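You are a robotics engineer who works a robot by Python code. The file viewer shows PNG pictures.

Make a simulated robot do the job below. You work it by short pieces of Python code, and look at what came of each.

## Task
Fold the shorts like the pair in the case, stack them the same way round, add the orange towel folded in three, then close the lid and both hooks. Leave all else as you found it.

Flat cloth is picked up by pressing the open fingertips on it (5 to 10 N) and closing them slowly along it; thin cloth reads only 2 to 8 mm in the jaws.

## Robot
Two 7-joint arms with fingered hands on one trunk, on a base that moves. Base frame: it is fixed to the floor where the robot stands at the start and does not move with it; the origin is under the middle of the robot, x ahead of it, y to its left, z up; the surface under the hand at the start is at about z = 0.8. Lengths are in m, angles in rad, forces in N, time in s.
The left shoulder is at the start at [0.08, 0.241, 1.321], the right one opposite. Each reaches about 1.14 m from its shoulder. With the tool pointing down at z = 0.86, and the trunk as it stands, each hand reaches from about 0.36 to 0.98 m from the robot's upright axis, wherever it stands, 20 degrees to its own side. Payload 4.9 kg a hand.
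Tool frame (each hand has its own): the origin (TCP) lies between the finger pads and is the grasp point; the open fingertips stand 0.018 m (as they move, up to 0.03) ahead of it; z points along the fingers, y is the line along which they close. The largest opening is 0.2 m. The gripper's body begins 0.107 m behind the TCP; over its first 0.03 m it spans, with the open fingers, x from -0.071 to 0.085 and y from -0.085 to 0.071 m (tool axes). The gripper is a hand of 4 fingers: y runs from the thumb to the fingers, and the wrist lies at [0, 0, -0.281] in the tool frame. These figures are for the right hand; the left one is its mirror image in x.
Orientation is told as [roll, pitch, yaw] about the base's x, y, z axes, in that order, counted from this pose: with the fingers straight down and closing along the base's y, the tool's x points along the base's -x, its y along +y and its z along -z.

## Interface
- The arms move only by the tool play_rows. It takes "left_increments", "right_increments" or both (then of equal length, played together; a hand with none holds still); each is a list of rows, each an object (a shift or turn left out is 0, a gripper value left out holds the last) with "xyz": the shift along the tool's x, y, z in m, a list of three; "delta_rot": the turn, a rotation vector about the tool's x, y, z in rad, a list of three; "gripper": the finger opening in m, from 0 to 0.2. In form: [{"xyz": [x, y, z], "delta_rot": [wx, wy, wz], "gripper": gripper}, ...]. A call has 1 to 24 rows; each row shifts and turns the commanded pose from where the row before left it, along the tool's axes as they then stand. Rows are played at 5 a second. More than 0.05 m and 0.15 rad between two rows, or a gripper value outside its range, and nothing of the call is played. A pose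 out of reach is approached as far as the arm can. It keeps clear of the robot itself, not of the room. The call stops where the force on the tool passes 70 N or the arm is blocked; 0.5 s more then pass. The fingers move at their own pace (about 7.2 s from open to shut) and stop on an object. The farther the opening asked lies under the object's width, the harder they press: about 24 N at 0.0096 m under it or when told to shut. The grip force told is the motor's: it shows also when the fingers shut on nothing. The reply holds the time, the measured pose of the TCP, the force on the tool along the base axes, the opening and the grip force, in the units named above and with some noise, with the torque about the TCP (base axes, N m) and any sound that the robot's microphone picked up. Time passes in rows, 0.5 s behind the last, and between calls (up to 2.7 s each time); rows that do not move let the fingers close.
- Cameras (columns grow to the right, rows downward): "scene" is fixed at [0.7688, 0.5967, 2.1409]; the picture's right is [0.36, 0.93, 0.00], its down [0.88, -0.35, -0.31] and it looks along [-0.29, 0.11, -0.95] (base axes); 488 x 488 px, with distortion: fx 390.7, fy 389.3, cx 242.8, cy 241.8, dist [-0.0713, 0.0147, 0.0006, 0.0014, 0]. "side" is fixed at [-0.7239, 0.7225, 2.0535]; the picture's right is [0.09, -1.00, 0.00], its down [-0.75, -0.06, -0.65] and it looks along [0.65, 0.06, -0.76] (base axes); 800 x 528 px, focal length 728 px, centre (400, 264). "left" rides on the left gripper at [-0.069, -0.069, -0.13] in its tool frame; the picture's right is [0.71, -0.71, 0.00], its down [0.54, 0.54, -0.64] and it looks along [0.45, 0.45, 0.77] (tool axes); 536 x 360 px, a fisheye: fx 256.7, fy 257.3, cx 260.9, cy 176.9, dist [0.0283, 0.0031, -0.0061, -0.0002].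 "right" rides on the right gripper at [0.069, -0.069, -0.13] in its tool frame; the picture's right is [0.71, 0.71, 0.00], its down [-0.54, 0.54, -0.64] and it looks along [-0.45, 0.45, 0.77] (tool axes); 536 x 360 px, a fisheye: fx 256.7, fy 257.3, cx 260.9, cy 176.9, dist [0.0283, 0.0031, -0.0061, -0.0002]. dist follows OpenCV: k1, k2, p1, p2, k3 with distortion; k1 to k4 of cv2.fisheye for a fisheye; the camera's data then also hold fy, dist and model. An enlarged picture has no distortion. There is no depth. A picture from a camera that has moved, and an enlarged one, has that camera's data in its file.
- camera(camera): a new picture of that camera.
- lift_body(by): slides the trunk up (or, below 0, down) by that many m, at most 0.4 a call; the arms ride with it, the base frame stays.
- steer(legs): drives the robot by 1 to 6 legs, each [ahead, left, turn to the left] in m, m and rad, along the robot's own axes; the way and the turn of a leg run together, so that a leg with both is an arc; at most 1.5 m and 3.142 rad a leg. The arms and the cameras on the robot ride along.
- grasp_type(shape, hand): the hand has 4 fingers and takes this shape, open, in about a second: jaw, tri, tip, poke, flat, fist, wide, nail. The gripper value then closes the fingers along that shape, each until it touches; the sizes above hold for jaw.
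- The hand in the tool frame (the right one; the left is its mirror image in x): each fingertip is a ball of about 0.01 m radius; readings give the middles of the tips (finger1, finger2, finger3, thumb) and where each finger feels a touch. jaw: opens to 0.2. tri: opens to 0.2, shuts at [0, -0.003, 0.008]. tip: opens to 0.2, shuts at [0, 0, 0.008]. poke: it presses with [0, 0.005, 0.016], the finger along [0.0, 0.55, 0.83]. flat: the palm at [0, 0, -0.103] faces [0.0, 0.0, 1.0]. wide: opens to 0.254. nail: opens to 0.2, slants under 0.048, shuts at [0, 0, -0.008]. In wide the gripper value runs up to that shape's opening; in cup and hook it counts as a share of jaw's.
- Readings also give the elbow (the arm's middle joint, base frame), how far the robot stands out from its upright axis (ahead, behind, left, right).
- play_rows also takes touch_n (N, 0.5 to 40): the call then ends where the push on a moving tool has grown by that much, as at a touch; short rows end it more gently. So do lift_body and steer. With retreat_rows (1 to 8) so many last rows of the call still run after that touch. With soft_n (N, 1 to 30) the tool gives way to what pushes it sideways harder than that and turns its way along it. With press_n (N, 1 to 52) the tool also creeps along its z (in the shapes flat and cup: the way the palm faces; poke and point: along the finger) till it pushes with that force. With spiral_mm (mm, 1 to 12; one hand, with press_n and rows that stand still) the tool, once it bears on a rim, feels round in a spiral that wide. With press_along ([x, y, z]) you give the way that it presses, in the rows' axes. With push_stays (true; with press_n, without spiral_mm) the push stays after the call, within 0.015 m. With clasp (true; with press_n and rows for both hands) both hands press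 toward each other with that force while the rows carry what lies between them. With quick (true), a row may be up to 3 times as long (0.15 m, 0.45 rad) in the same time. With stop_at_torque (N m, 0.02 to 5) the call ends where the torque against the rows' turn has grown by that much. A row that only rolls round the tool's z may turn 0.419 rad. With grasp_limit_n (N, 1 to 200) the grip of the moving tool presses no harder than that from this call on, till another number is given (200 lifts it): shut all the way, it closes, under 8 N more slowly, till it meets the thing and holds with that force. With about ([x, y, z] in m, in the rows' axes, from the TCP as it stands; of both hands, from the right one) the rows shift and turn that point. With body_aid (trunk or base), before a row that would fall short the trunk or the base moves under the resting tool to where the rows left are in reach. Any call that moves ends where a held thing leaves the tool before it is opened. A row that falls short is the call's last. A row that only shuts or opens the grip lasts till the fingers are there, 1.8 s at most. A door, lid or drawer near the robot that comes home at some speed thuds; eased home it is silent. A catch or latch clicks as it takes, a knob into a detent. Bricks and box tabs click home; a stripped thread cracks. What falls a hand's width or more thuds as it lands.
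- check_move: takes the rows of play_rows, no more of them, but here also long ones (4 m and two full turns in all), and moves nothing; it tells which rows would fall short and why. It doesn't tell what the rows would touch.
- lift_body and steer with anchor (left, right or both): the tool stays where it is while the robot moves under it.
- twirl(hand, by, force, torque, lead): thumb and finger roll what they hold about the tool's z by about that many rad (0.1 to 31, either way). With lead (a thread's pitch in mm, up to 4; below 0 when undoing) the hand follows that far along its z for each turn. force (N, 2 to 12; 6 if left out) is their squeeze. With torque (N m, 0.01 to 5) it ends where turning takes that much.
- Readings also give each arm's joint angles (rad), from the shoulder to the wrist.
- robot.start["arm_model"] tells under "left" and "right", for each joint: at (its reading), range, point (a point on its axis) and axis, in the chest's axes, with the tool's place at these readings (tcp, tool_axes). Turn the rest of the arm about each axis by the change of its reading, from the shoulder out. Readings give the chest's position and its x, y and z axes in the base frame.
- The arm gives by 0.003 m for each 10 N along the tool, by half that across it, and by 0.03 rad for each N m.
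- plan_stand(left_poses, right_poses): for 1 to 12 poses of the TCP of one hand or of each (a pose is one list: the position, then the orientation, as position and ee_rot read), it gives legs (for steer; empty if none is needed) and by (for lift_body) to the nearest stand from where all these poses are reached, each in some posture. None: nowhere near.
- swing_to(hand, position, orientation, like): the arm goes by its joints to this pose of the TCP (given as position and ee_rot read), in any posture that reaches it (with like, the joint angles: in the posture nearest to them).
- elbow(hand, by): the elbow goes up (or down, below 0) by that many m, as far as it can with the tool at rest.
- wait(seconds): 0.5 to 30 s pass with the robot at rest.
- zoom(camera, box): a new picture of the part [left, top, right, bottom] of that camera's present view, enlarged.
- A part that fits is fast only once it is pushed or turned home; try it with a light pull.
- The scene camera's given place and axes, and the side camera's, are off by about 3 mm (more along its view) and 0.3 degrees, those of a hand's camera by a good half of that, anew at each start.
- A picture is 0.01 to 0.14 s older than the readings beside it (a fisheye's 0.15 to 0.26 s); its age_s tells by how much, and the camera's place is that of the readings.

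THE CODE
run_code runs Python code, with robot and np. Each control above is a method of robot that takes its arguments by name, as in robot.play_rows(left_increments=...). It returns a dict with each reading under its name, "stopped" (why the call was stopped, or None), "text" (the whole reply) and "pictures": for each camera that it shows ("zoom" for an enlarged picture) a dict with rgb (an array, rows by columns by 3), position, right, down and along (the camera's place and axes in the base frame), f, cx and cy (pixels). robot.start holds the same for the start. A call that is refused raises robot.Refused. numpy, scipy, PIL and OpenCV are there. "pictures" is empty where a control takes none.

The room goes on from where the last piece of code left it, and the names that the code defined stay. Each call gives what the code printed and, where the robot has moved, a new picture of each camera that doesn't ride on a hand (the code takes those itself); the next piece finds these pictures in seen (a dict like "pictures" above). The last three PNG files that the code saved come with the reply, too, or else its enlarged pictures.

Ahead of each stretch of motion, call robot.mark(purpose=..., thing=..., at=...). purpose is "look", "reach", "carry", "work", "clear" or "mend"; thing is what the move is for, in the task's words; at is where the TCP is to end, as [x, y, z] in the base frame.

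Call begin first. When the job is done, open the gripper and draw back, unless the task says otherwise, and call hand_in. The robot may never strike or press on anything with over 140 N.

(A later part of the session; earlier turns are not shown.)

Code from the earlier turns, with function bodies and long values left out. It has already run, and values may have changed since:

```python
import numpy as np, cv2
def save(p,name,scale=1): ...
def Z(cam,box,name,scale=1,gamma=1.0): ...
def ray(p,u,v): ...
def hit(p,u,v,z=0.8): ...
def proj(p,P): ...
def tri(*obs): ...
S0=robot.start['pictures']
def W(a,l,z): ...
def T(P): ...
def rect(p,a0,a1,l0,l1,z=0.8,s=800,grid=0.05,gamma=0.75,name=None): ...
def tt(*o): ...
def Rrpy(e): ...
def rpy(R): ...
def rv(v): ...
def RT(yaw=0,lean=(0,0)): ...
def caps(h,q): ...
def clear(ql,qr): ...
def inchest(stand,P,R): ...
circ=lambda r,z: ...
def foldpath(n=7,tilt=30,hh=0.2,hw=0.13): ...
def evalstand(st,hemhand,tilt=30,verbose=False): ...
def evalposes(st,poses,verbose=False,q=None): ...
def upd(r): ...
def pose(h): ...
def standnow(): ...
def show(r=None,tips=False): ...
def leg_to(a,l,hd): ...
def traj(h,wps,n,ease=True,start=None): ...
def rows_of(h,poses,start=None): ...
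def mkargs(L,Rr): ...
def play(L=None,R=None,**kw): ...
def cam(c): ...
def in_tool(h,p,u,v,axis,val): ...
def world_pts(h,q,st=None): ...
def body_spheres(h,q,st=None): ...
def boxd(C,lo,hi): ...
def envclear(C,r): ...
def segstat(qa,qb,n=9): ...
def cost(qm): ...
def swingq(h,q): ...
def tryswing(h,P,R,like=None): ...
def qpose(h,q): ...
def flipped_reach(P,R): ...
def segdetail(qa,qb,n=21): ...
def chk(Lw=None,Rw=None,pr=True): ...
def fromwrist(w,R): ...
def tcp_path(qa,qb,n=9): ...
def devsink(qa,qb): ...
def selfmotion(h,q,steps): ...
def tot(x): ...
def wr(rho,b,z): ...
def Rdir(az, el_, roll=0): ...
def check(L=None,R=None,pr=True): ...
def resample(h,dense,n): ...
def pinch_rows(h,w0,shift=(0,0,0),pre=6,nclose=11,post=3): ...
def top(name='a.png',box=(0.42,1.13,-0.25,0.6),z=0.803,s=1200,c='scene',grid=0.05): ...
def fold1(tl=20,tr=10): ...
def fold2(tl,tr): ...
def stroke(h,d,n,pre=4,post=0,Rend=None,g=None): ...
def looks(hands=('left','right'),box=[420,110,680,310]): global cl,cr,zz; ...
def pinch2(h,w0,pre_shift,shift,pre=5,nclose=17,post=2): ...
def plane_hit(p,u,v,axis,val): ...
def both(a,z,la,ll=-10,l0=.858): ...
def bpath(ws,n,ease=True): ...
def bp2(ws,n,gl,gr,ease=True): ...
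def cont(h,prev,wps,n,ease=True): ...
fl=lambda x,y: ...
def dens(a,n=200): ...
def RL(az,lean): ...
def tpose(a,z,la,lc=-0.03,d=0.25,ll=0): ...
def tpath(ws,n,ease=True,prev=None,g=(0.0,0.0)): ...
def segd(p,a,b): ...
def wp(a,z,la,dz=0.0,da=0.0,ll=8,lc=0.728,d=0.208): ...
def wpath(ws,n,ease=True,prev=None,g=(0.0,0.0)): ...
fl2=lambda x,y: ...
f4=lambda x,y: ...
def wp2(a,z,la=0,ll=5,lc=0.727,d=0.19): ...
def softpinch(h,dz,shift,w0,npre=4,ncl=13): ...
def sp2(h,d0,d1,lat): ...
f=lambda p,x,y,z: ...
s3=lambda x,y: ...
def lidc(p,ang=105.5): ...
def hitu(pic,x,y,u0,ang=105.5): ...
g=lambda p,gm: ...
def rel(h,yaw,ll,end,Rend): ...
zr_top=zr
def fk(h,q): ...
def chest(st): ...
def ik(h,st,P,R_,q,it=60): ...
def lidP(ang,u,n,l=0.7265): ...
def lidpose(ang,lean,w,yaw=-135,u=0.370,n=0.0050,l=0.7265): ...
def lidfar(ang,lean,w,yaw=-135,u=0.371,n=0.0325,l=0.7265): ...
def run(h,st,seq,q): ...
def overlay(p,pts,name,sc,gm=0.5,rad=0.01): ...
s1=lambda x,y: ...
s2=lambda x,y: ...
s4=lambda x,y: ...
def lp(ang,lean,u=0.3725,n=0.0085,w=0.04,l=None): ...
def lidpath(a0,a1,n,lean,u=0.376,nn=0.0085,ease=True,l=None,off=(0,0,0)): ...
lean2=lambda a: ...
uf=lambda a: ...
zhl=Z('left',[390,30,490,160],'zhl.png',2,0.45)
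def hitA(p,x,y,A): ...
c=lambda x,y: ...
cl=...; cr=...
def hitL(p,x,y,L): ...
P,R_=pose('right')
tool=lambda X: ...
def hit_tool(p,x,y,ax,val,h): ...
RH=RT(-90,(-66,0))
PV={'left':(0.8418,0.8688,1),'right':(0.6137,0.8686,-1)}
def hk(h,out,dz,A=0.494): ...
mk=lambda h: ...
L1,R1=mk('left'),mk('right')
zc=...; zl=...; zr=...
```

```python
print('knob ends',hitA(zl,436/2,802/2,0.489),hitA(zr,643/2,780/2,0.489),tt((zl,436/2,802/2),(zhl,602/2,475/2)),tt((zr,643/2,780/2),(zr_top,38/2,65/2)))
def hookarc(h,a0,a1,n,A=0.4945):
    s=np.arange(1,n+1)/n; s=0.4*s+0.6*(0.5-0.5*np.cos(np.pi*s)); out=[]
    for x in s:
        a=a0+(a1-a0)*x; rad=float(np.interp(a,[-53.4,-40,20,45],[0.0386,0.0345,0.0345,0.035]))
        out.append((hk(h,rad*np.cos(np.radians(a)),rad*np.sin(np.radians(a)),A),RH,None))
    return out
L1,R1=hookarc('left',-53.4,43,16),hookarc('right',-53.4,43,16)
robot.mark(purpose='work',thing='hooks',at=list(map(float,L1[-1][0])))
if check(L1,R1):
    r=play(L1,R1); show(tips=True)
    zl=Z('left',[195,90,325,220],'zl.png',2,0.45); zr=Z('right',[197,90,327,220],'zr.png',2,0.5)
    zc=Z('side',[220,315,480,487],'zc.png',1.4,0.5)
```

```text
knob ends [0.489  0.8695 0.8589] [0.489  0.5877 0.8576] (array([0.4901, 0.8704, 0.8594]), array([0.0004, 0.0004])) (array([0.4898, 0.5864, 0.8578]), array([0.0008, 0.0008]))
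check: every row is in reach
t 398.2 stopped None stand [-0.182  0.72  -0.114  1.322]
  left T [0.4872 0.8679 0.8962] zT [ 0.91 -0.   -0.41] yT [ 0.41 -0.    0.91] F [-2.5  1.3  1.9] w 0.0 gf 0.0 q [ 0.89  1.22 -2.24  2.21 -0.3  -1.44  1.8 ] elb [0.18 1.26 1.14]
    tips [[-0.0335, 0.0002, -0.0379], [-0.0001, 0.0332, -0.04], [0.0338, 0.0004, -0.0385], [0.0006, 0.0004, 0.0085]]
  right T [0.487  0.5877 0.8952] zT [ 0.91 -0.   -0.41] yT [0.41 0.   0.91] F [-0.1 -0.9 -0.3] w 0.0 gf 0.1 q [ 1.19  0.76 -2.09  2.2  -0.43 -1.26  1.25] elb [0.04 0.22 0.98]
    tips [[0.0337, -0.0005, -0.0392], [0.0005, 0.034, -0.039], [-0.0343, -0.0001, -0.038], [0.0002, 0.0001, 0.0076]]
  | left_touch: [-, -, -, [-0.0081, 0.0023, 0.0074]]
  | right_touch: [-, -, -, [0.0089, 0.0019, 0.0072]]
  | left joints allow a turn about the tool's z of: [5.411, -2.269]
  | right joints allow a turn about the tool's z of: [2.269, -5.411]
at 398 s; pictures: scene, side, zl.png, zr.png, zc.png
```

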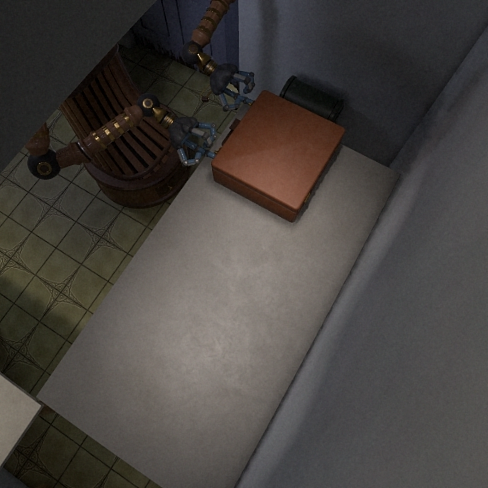

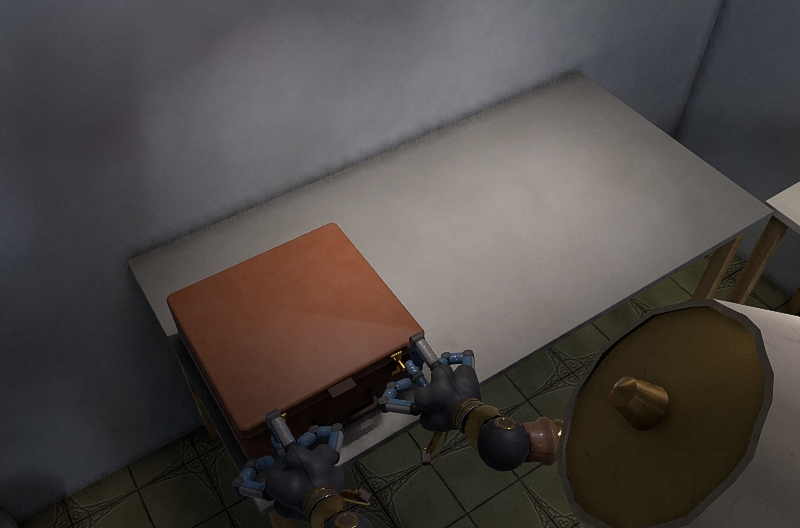

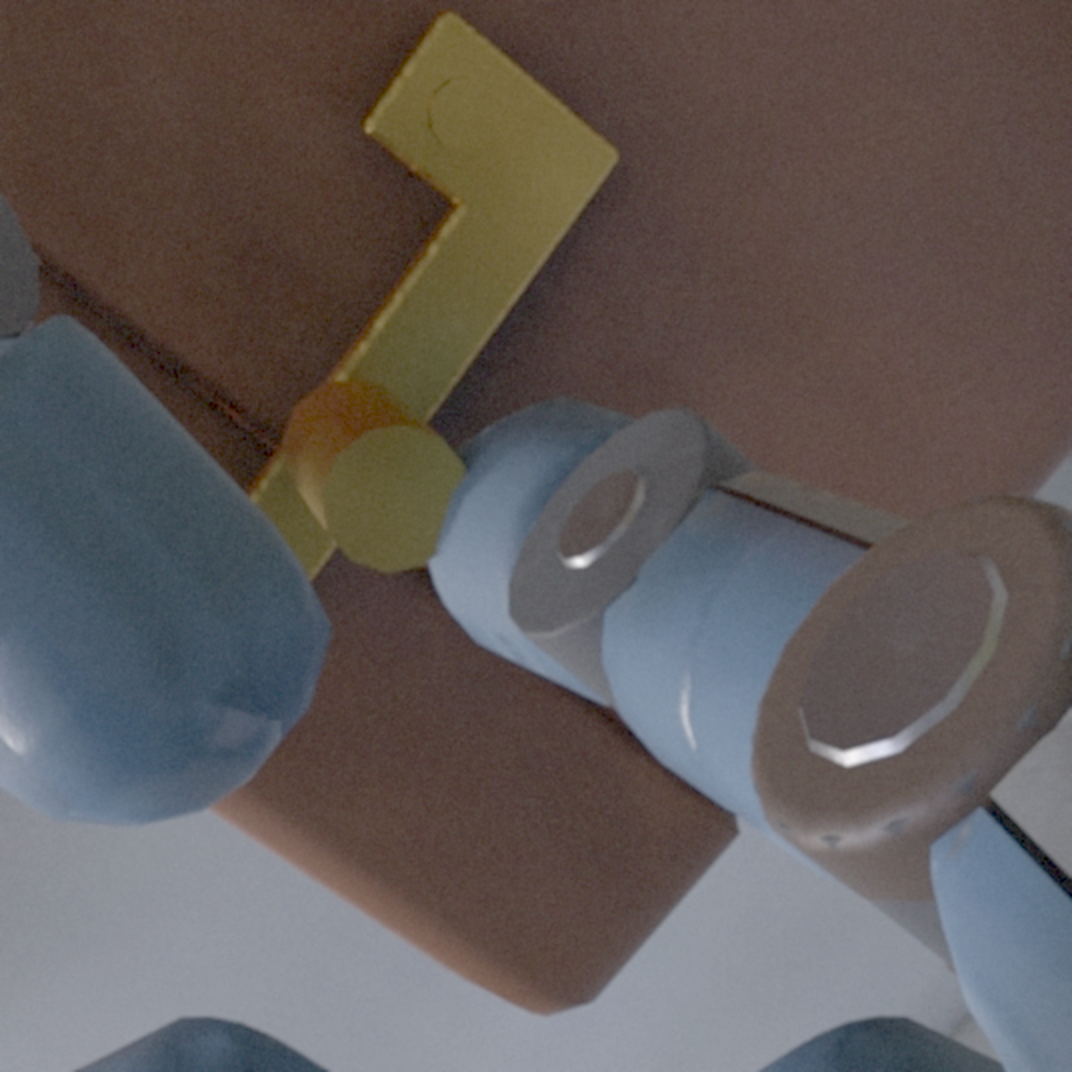

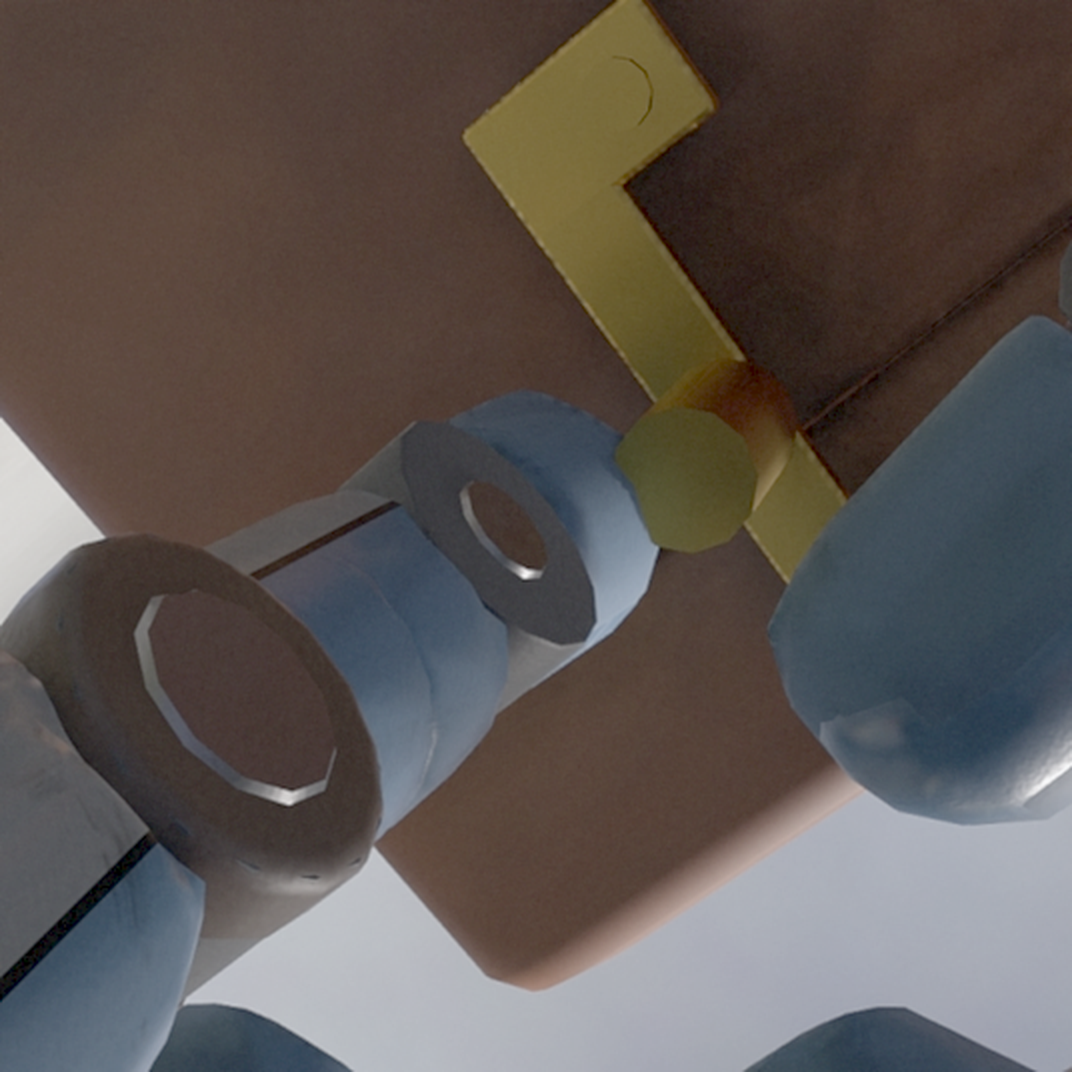

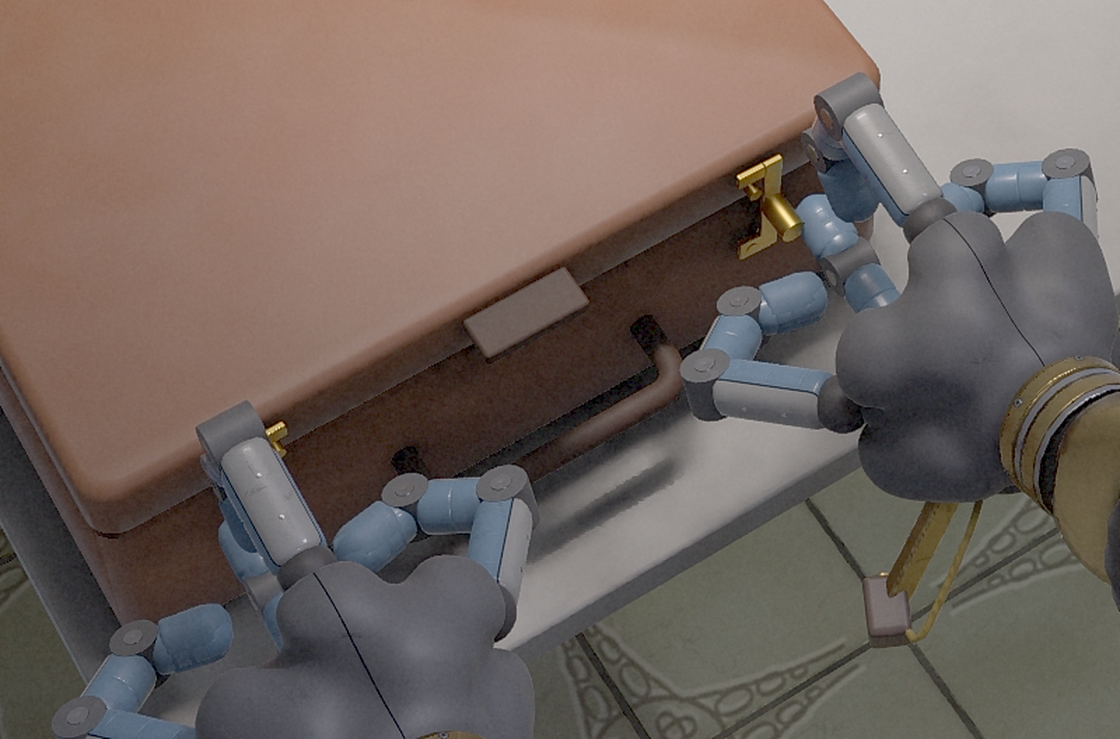

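```python
def hang(p,a,b,s):
    A_,B_=hitA(p,a[0]/2,a[1]/2,0.5075),hitA(p,b[0]/2,b[1]/2,0.5075); d=B_-A_
    return round(float(np.degrees(np.arctan2(d[2],s*d[1]))),1)
print('angles',hang(zl,(620,155),(315,580),1),hang(zr,(464,135),(788,583),-1))
robot.mark(purpose='work',thing='hooks',at=list(map(float,pose('left')[0]+W(0,-0.0055,0.001))))
def push(h):
    P,R_=pose(h); s=PV[h][2]
    return [(P+W(0,-s*d,d*0.2),R_,None) for d in (0.0015,0.003,0.0045,0.0055,0.0055,0.0055)]
r=play(push('left'),push('right')); show(tips=True)
zl=Z('left',[195,90,325,220],'zl.png',2,0.45); zr=Z('right',[197,90,327,220],'zr.png',2,0.5)
zc=Z('side',[370,335,430,385],'zc.png',1.4,0.5)
```

```text
angles 86.0 86.3
t 399.5 stopped None stand [-0.182  0.72  -0.114  1.322]
  left T [0.4881 0.8646 0.8969] zT [ 0.91  0.   -0.41] yT [ 0.41 -0.    0.91] F [-2.4  7.4 -0.2] w 0.0 gf 0.0 q [ 0.88  1.21 -2.23  2.21 -0.3  -1.45  1.79] elb [0.19 1.26 1.14]
    tips [[-0.0335, 0.0002, -0.0379], [-0.0001, 0.0332, -0.04], [0.0338, 0.0004, -0.0385], [-0.0011, -0.0015, 0.0081]]
  right T [0.4877 0.5907 0.8965] zT [ 0.91 -0.01 -0.41] yT [0.41 0.   0.91] F [-2.  -8.1 -1.8] w 0.0 gf 0.0 q [ 1.18  0.76 -2.09  2.19 -0.43 -1.28  1.25] elb [0.04 0.22 0.98]
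    tips [[0.0337, -0.0005, -0.0392], [0.0005, 0.034, -0.039], [-0.0343, -0.0001, -0.038], [0.0, -0.001, 0.0077]]
  | left_mean force: [-6.82, 3.91, -1.28]
  | left_touch: [-, -, -, [-0.0073, 0.001, 0.0072]]
  | right_mean force: [3.35, -7.47, -1.27]
  | right_touch: [-, -, -, [0.0069, 0.0009, 0.0077]]
  | left joints allow a turn about the tool's z of: [5.411, -2.269]
  | right joints allow a turn about the tool's z of: [2.269, -5.411]
at 400 s; pictures: scene, side, zl.png, zr.png, zc.png
```

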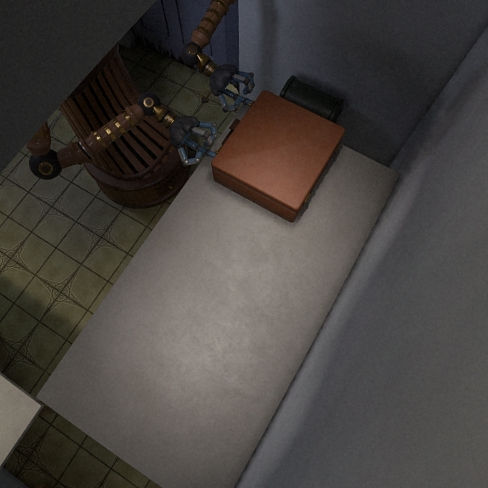

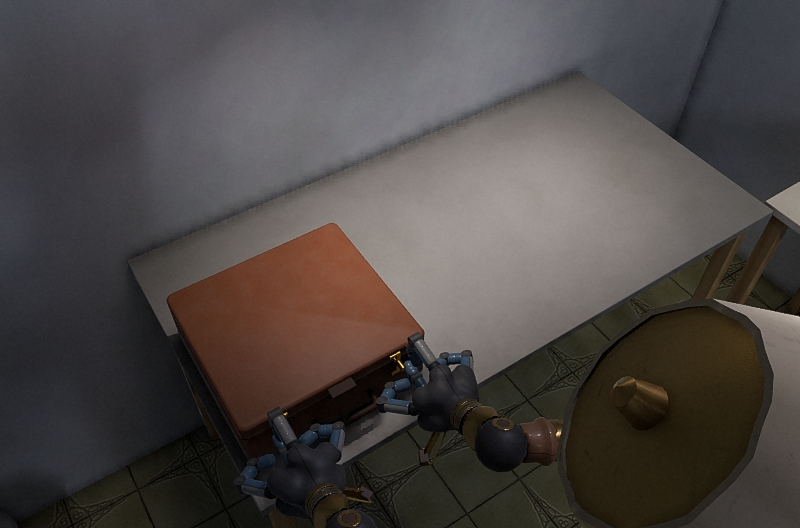

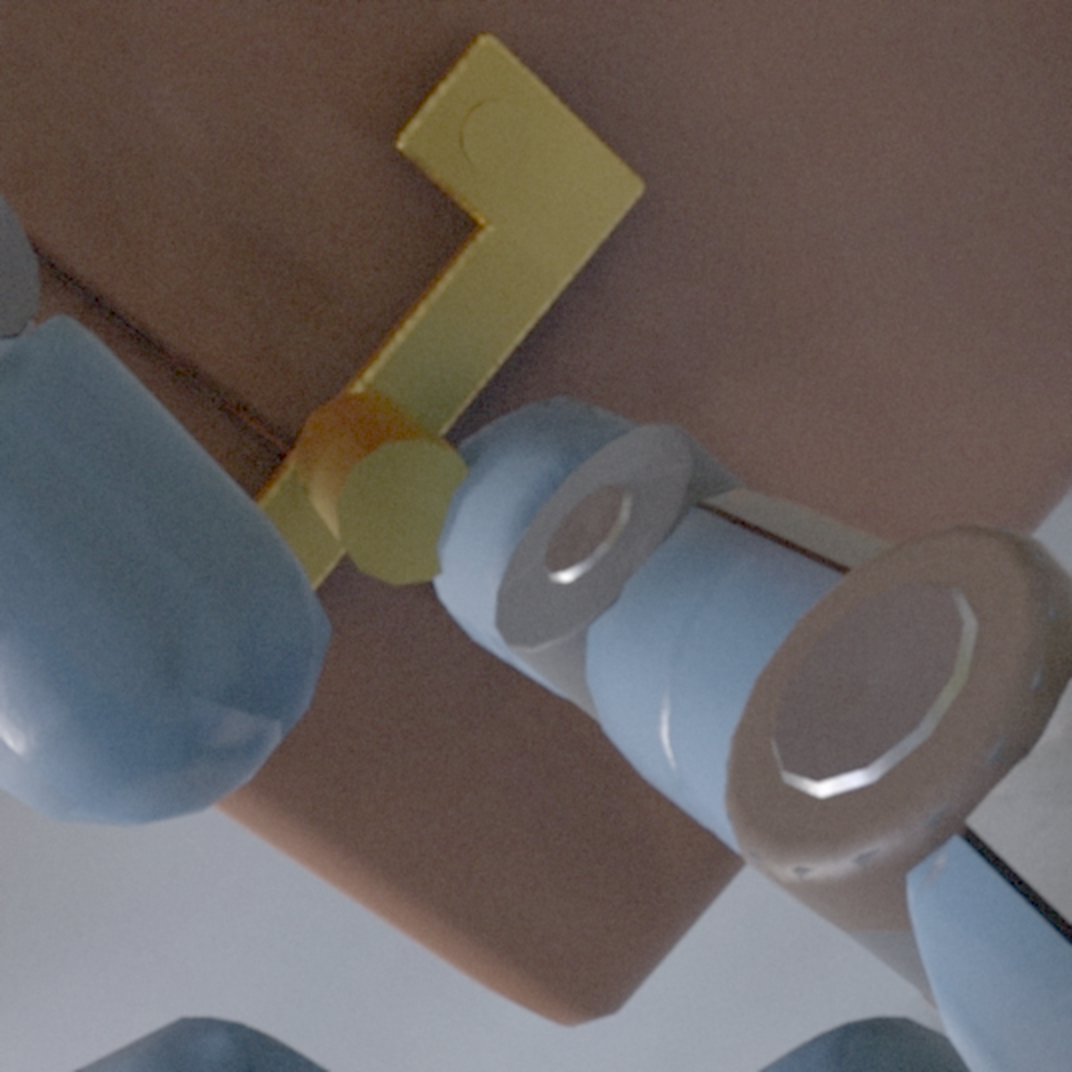

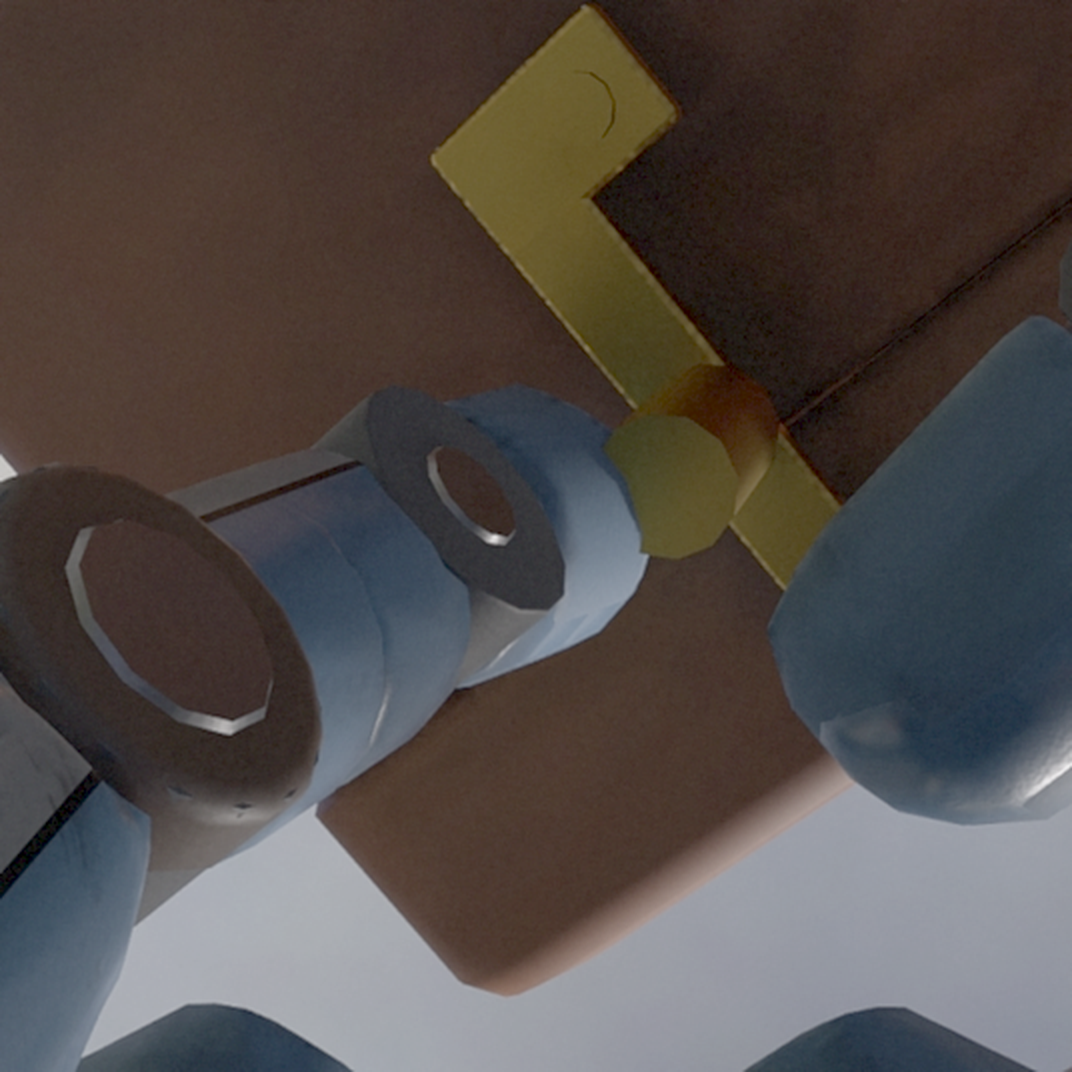

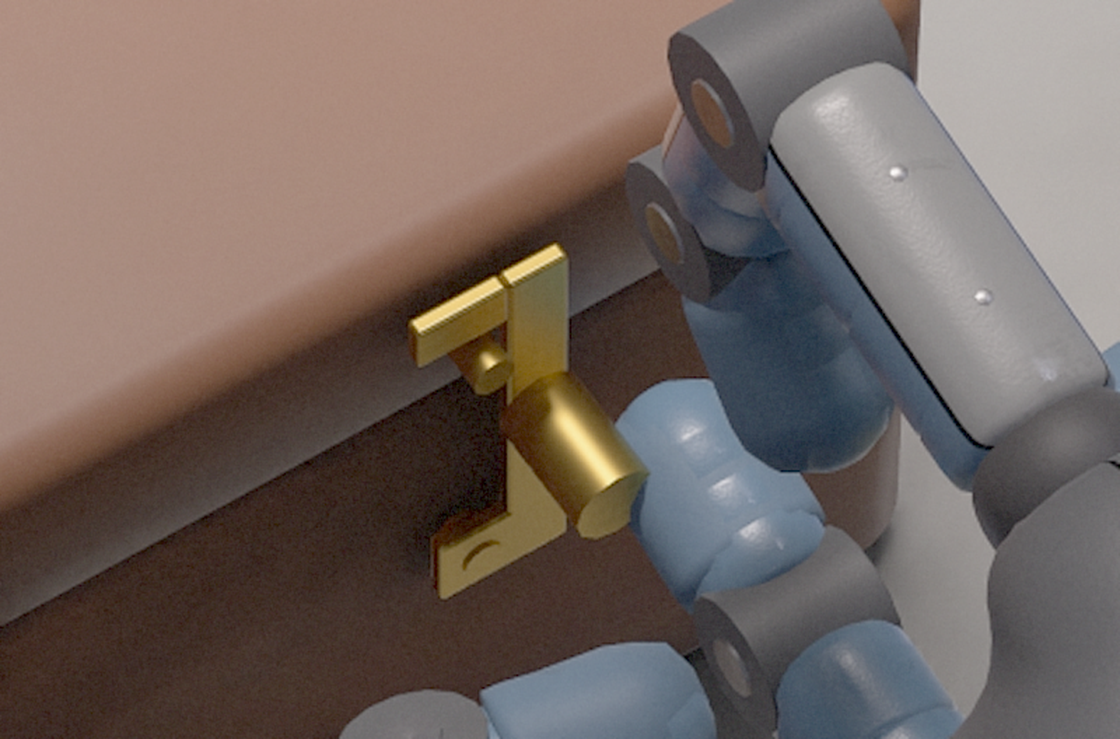

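```python
print('angles',hang(zl,(645,187),(317,590),1),hang(zr,(431,160),(786,592),-1))
robot.mark(purpose='clear',thing='hooks',at=list(map(float,W(0.365,0.93,0.93))))
def away(h):
    P,R_=pose(h); s=PV[h][2]
    return traj(h,[(0.12,P+W(-0.001,s*0.008,-0.001),R_,None),(0.35,P+W(-0.03,s*0.018,0.002),R_,None),(1,P+W(-0.123,s*0.065,0.033),RT(-90,(-58,0)),None)],12)
L1,R1=away('left'),away('right')
if check(L1,R1):
    r=play(L1,R1); show()
    cl=cam('left');save(g(cl,0.5),'l.png',2); cr=cam('right');save(g(cr,0.55),'r.png',2)
    zc=Z('side',[240,325,440,457],'zc.png',1.4,0.5)
```

```text
angles 89.7 90.0
check: every row is in reach
t 402.4 stopped None stand [-0.182  0.72  -0.114  1.322]
  left T [0.3641 0.9279 0.929 ] zT [ 0.85 -0.   -0.52] yT [ 0.52 -0.    0.85] F [-1.4  0.   1.6] w 0.0 gf 0.0 q [ 1.1   1.34 -2.38  2.55 -0.26 -1.52  1.78] elb [0.12 1.33 1.19]
  right T [0.3635 0.5275 0.9288] zT [ 0.85  0.01 -0.53] yT [ 0.53 -0.    0.85] F [-0.7 -0.9  1. ] w 0.0 gf 0.2 q [ 1.44  0.94 -2.31  2.54 -0.3  -1.4   1.25] elb [-0.03  0.14  1.04]
  | left joints allow a turn about the tool's z of: [5.236, -2.094]
  | right joints allow a turn about the tool's z of: [2.094, -5.236]
at 402 s; pictures: scene, side, l.png, r.png, zc.png
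```

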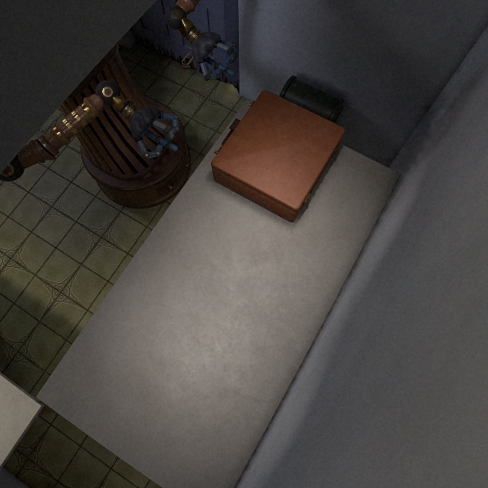

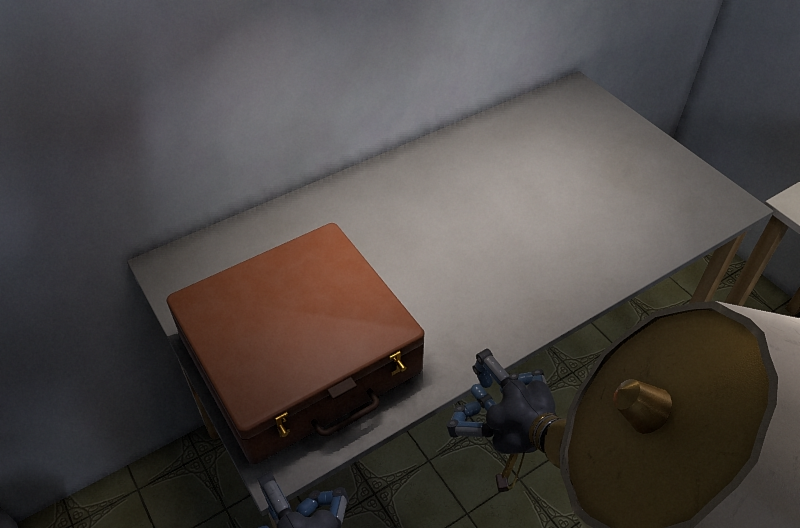

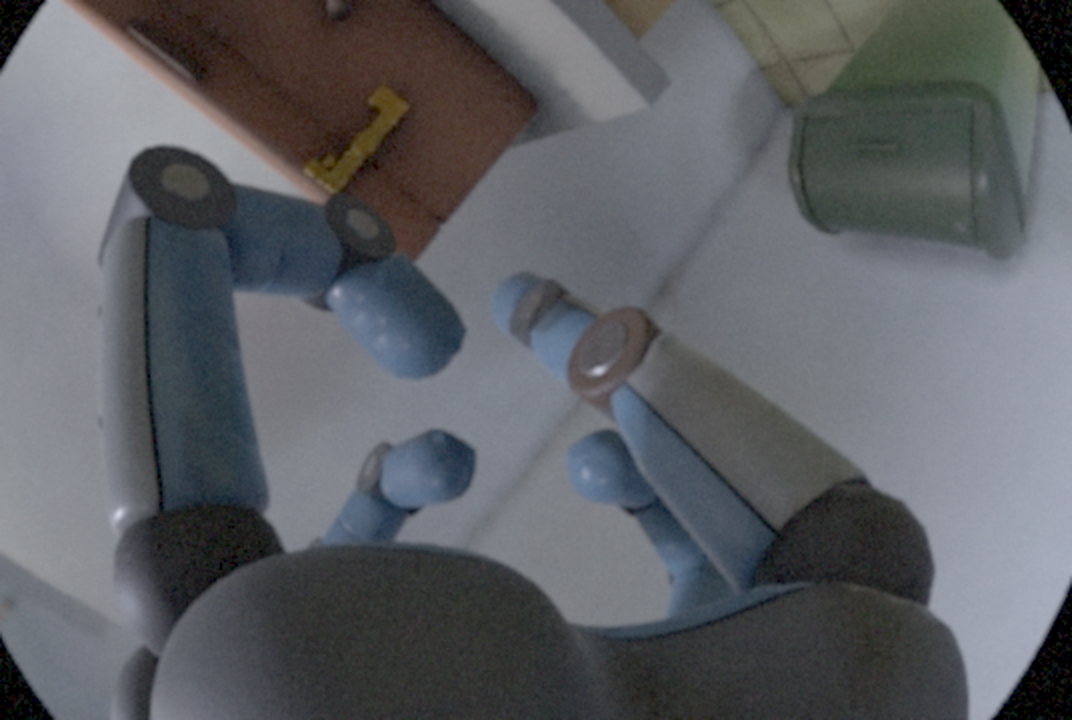

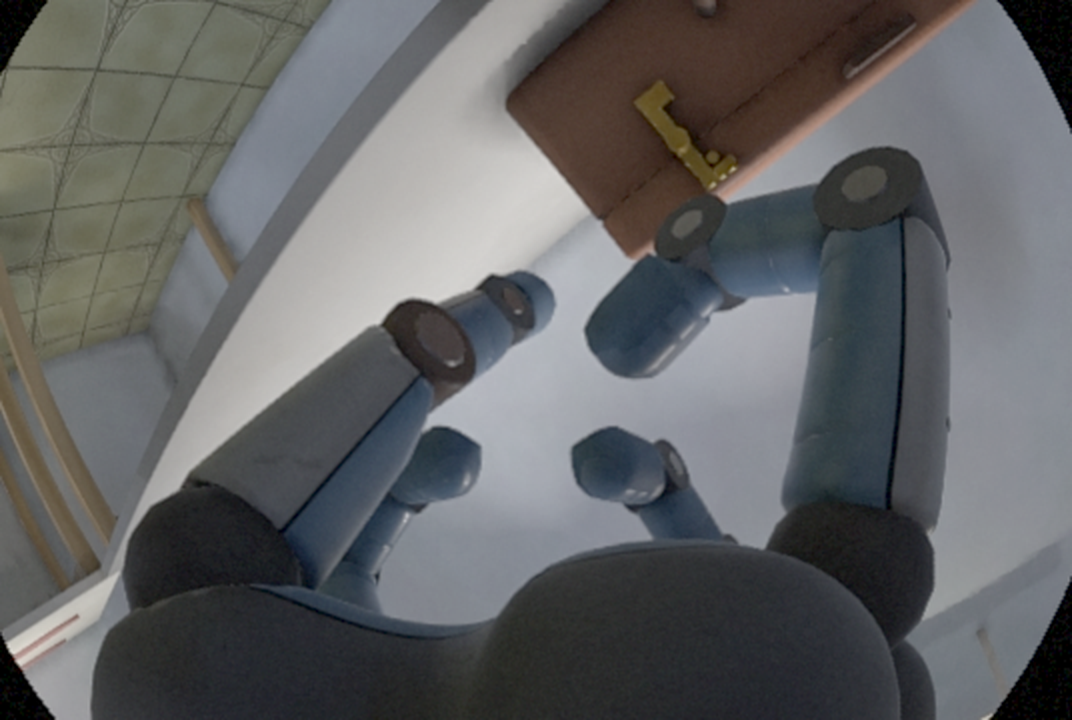

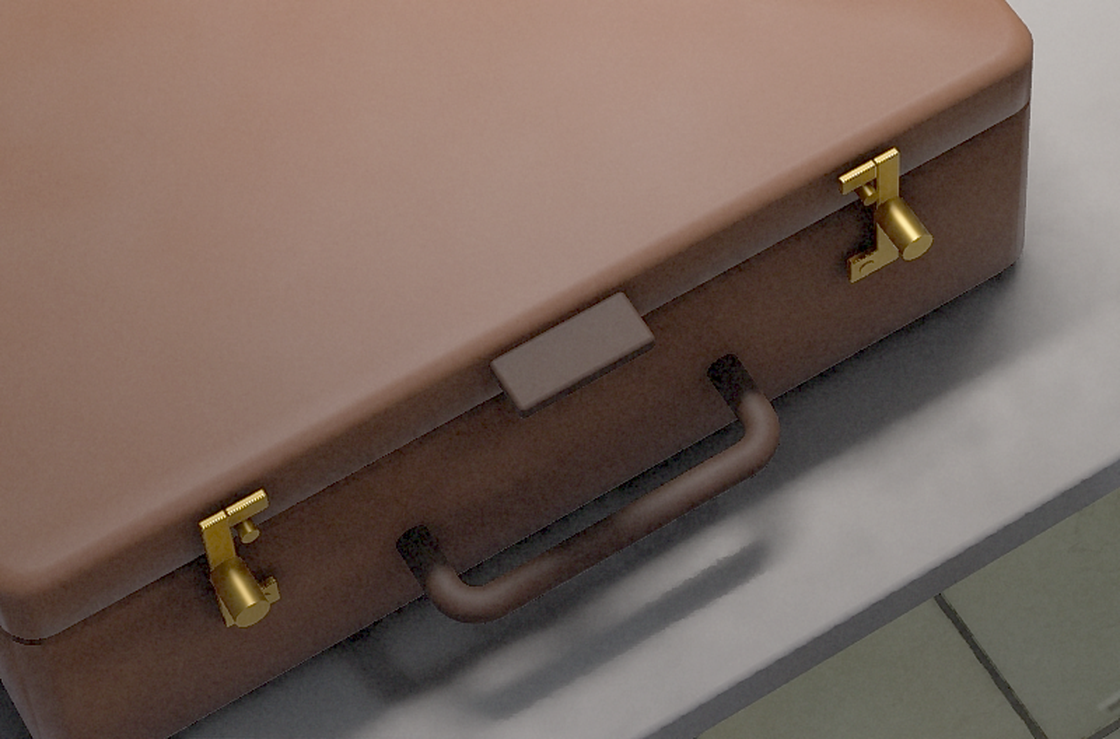

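```python
robot.mark(purpose='clear',thing='hooks',at=list(map(float,pose('left')[0])))
upd(robot.grasp_type(shape='jaw',hand='left')); r=upd(robot.grasp_type(shape='jaw',hand='right')); show()
za=Z('side',[262,400,306,446],'za.png',1.0,0.5); zb=Z('side',[376,340,420,386],'zb.png',1.0,0.5)
save(np.vstack([g(za,0.5),g(zb,0.5)]),'hooks.png')
sc=cam('scene'); sd=cam('side')
save(np.hstack([g(S0['scene'],0.7),g(sc,0.7)]),'cmp1.png',1.3)
save(np.vstack([g(S0['side'],0.7),g(sd,0.7)]),'cmp2.png')
```

```text
t 404.2 stopped None stand [-0.182  0.72  -0.114  1.322]
  left T [0.3642 0.9279 0.929 ] zT [ 0.85 -0.   -0.52] yT [ 0.52 -0.    0.85] F [-1.4 -0.   1.7] w 0.1999 gf 0.1 q [ 1.1   1.34 -2.38  2.55 -0.27 -1.52  1.78] elb [0.12 1.33 1.19]
  right T [0.3637 0.5277 0.9288] zT [ 0.85  0.01 -0.53] yT [ 0.53 -0.    0.85] F [-0.7 -0.9  0.8] w 0.1902 gf 0.0 q [ 1.44  0.94 -2.31  2.54 -0.3  -1.4   1.25] elb [-0.03  0.14  1.04]
at 404 s; pictures: scene, side, hooks.png, cmp1.png, cmp2.png
```

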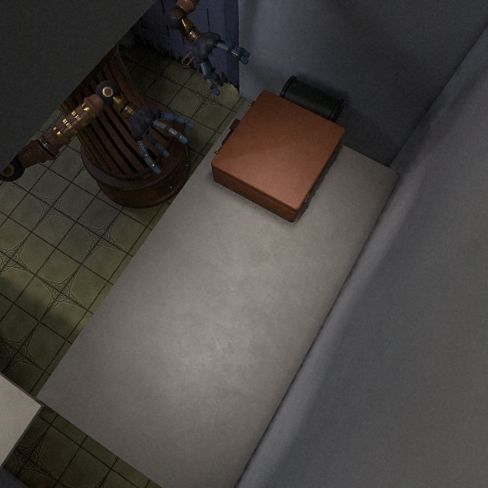

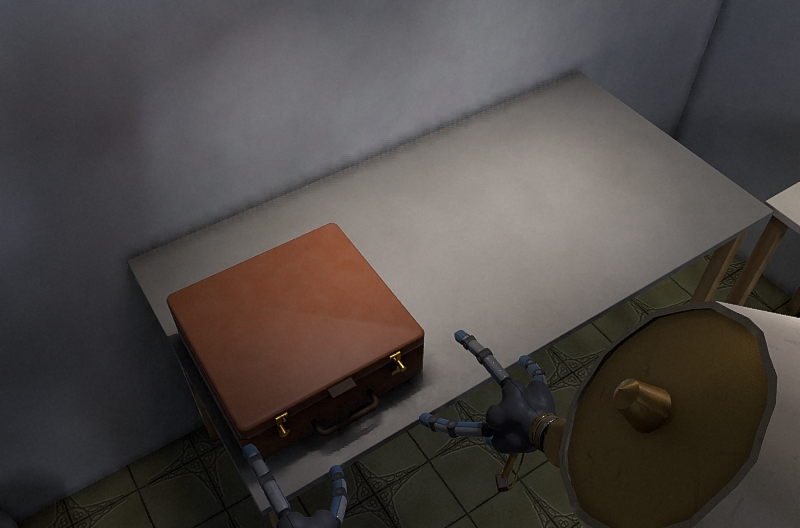

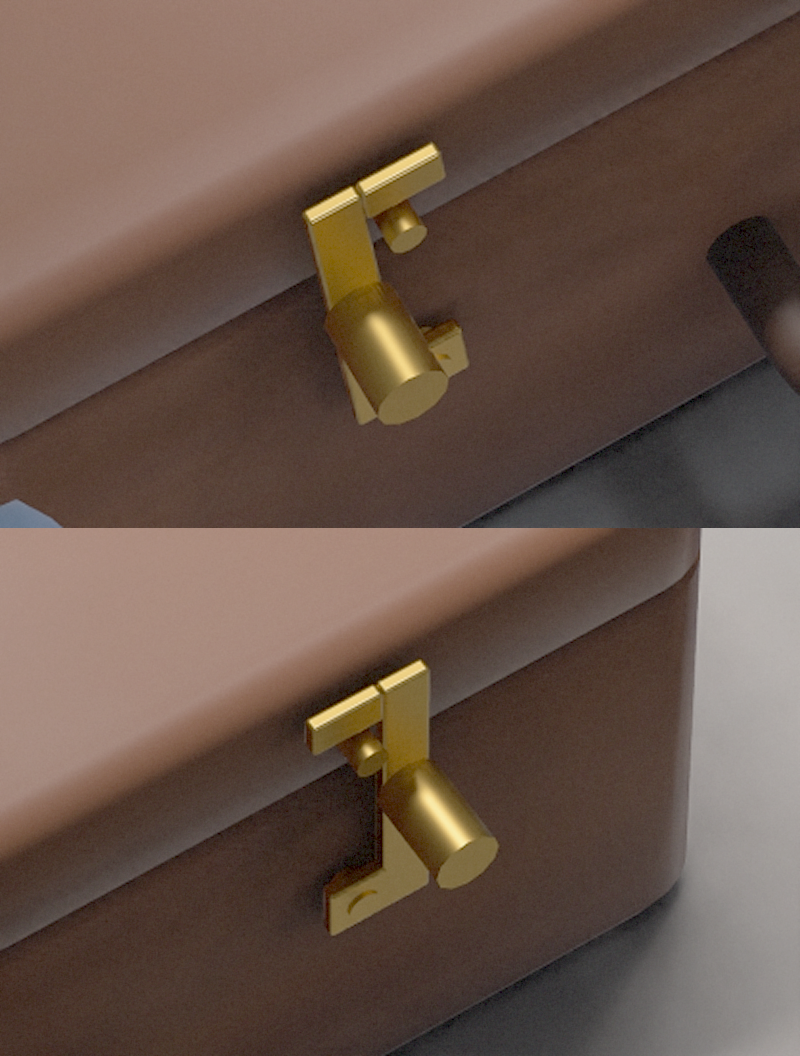

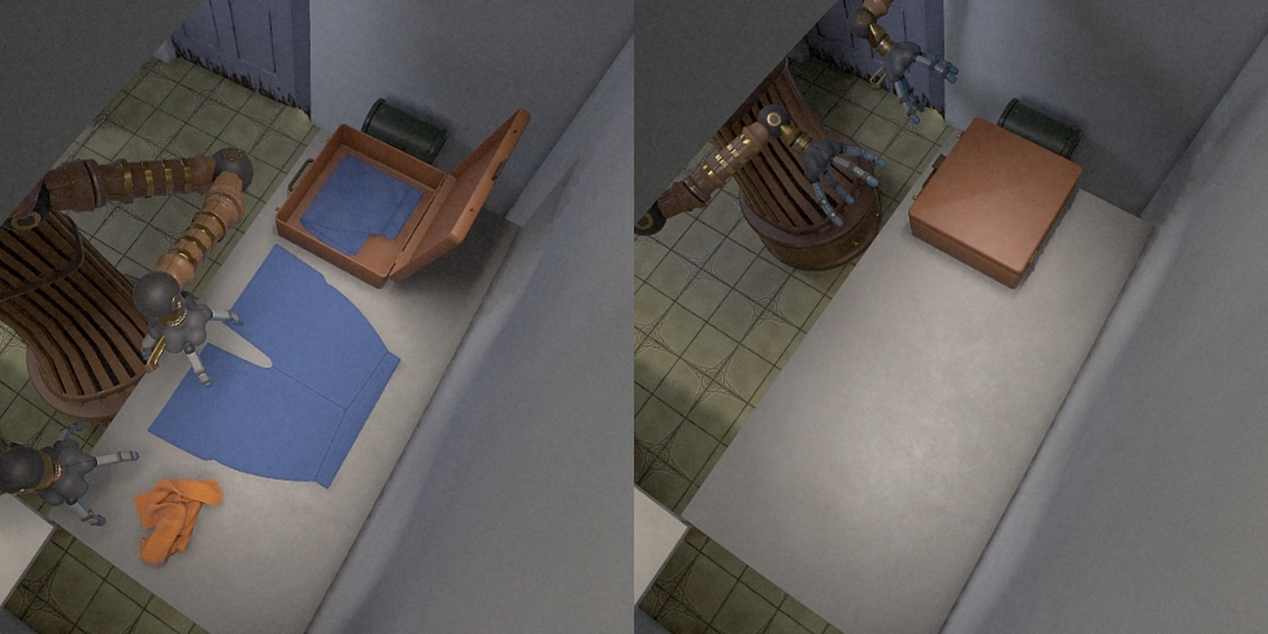

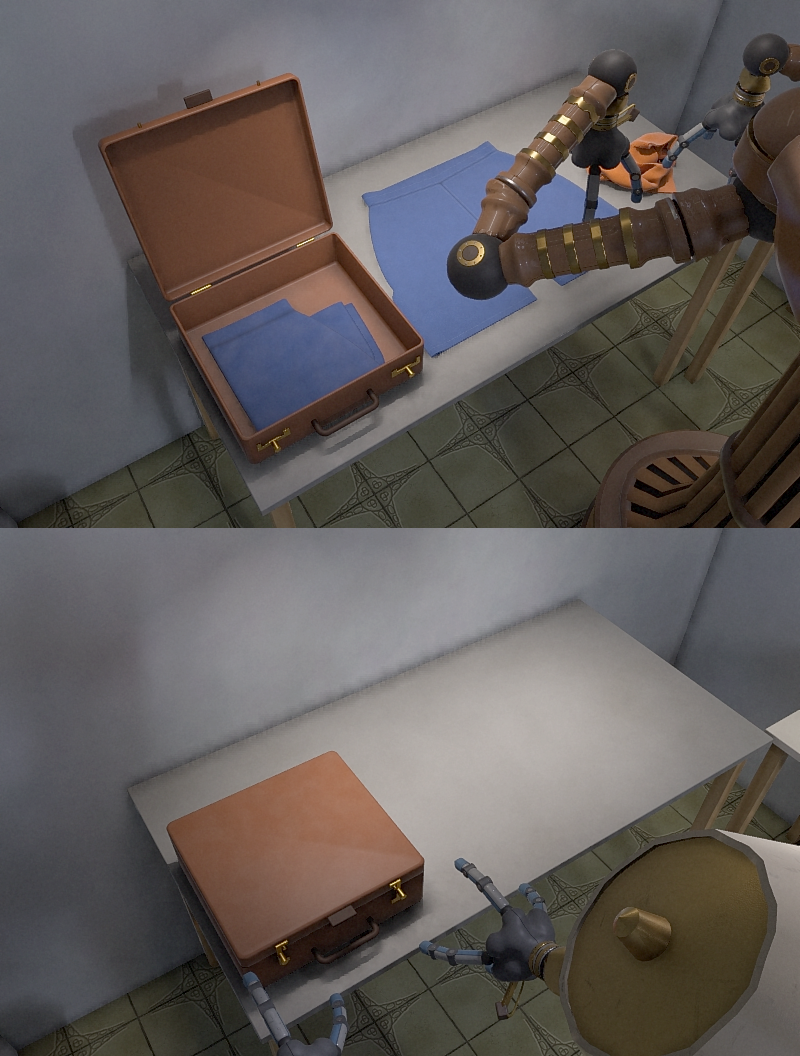

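Request:
hand_in()

```text
Handed in.
```

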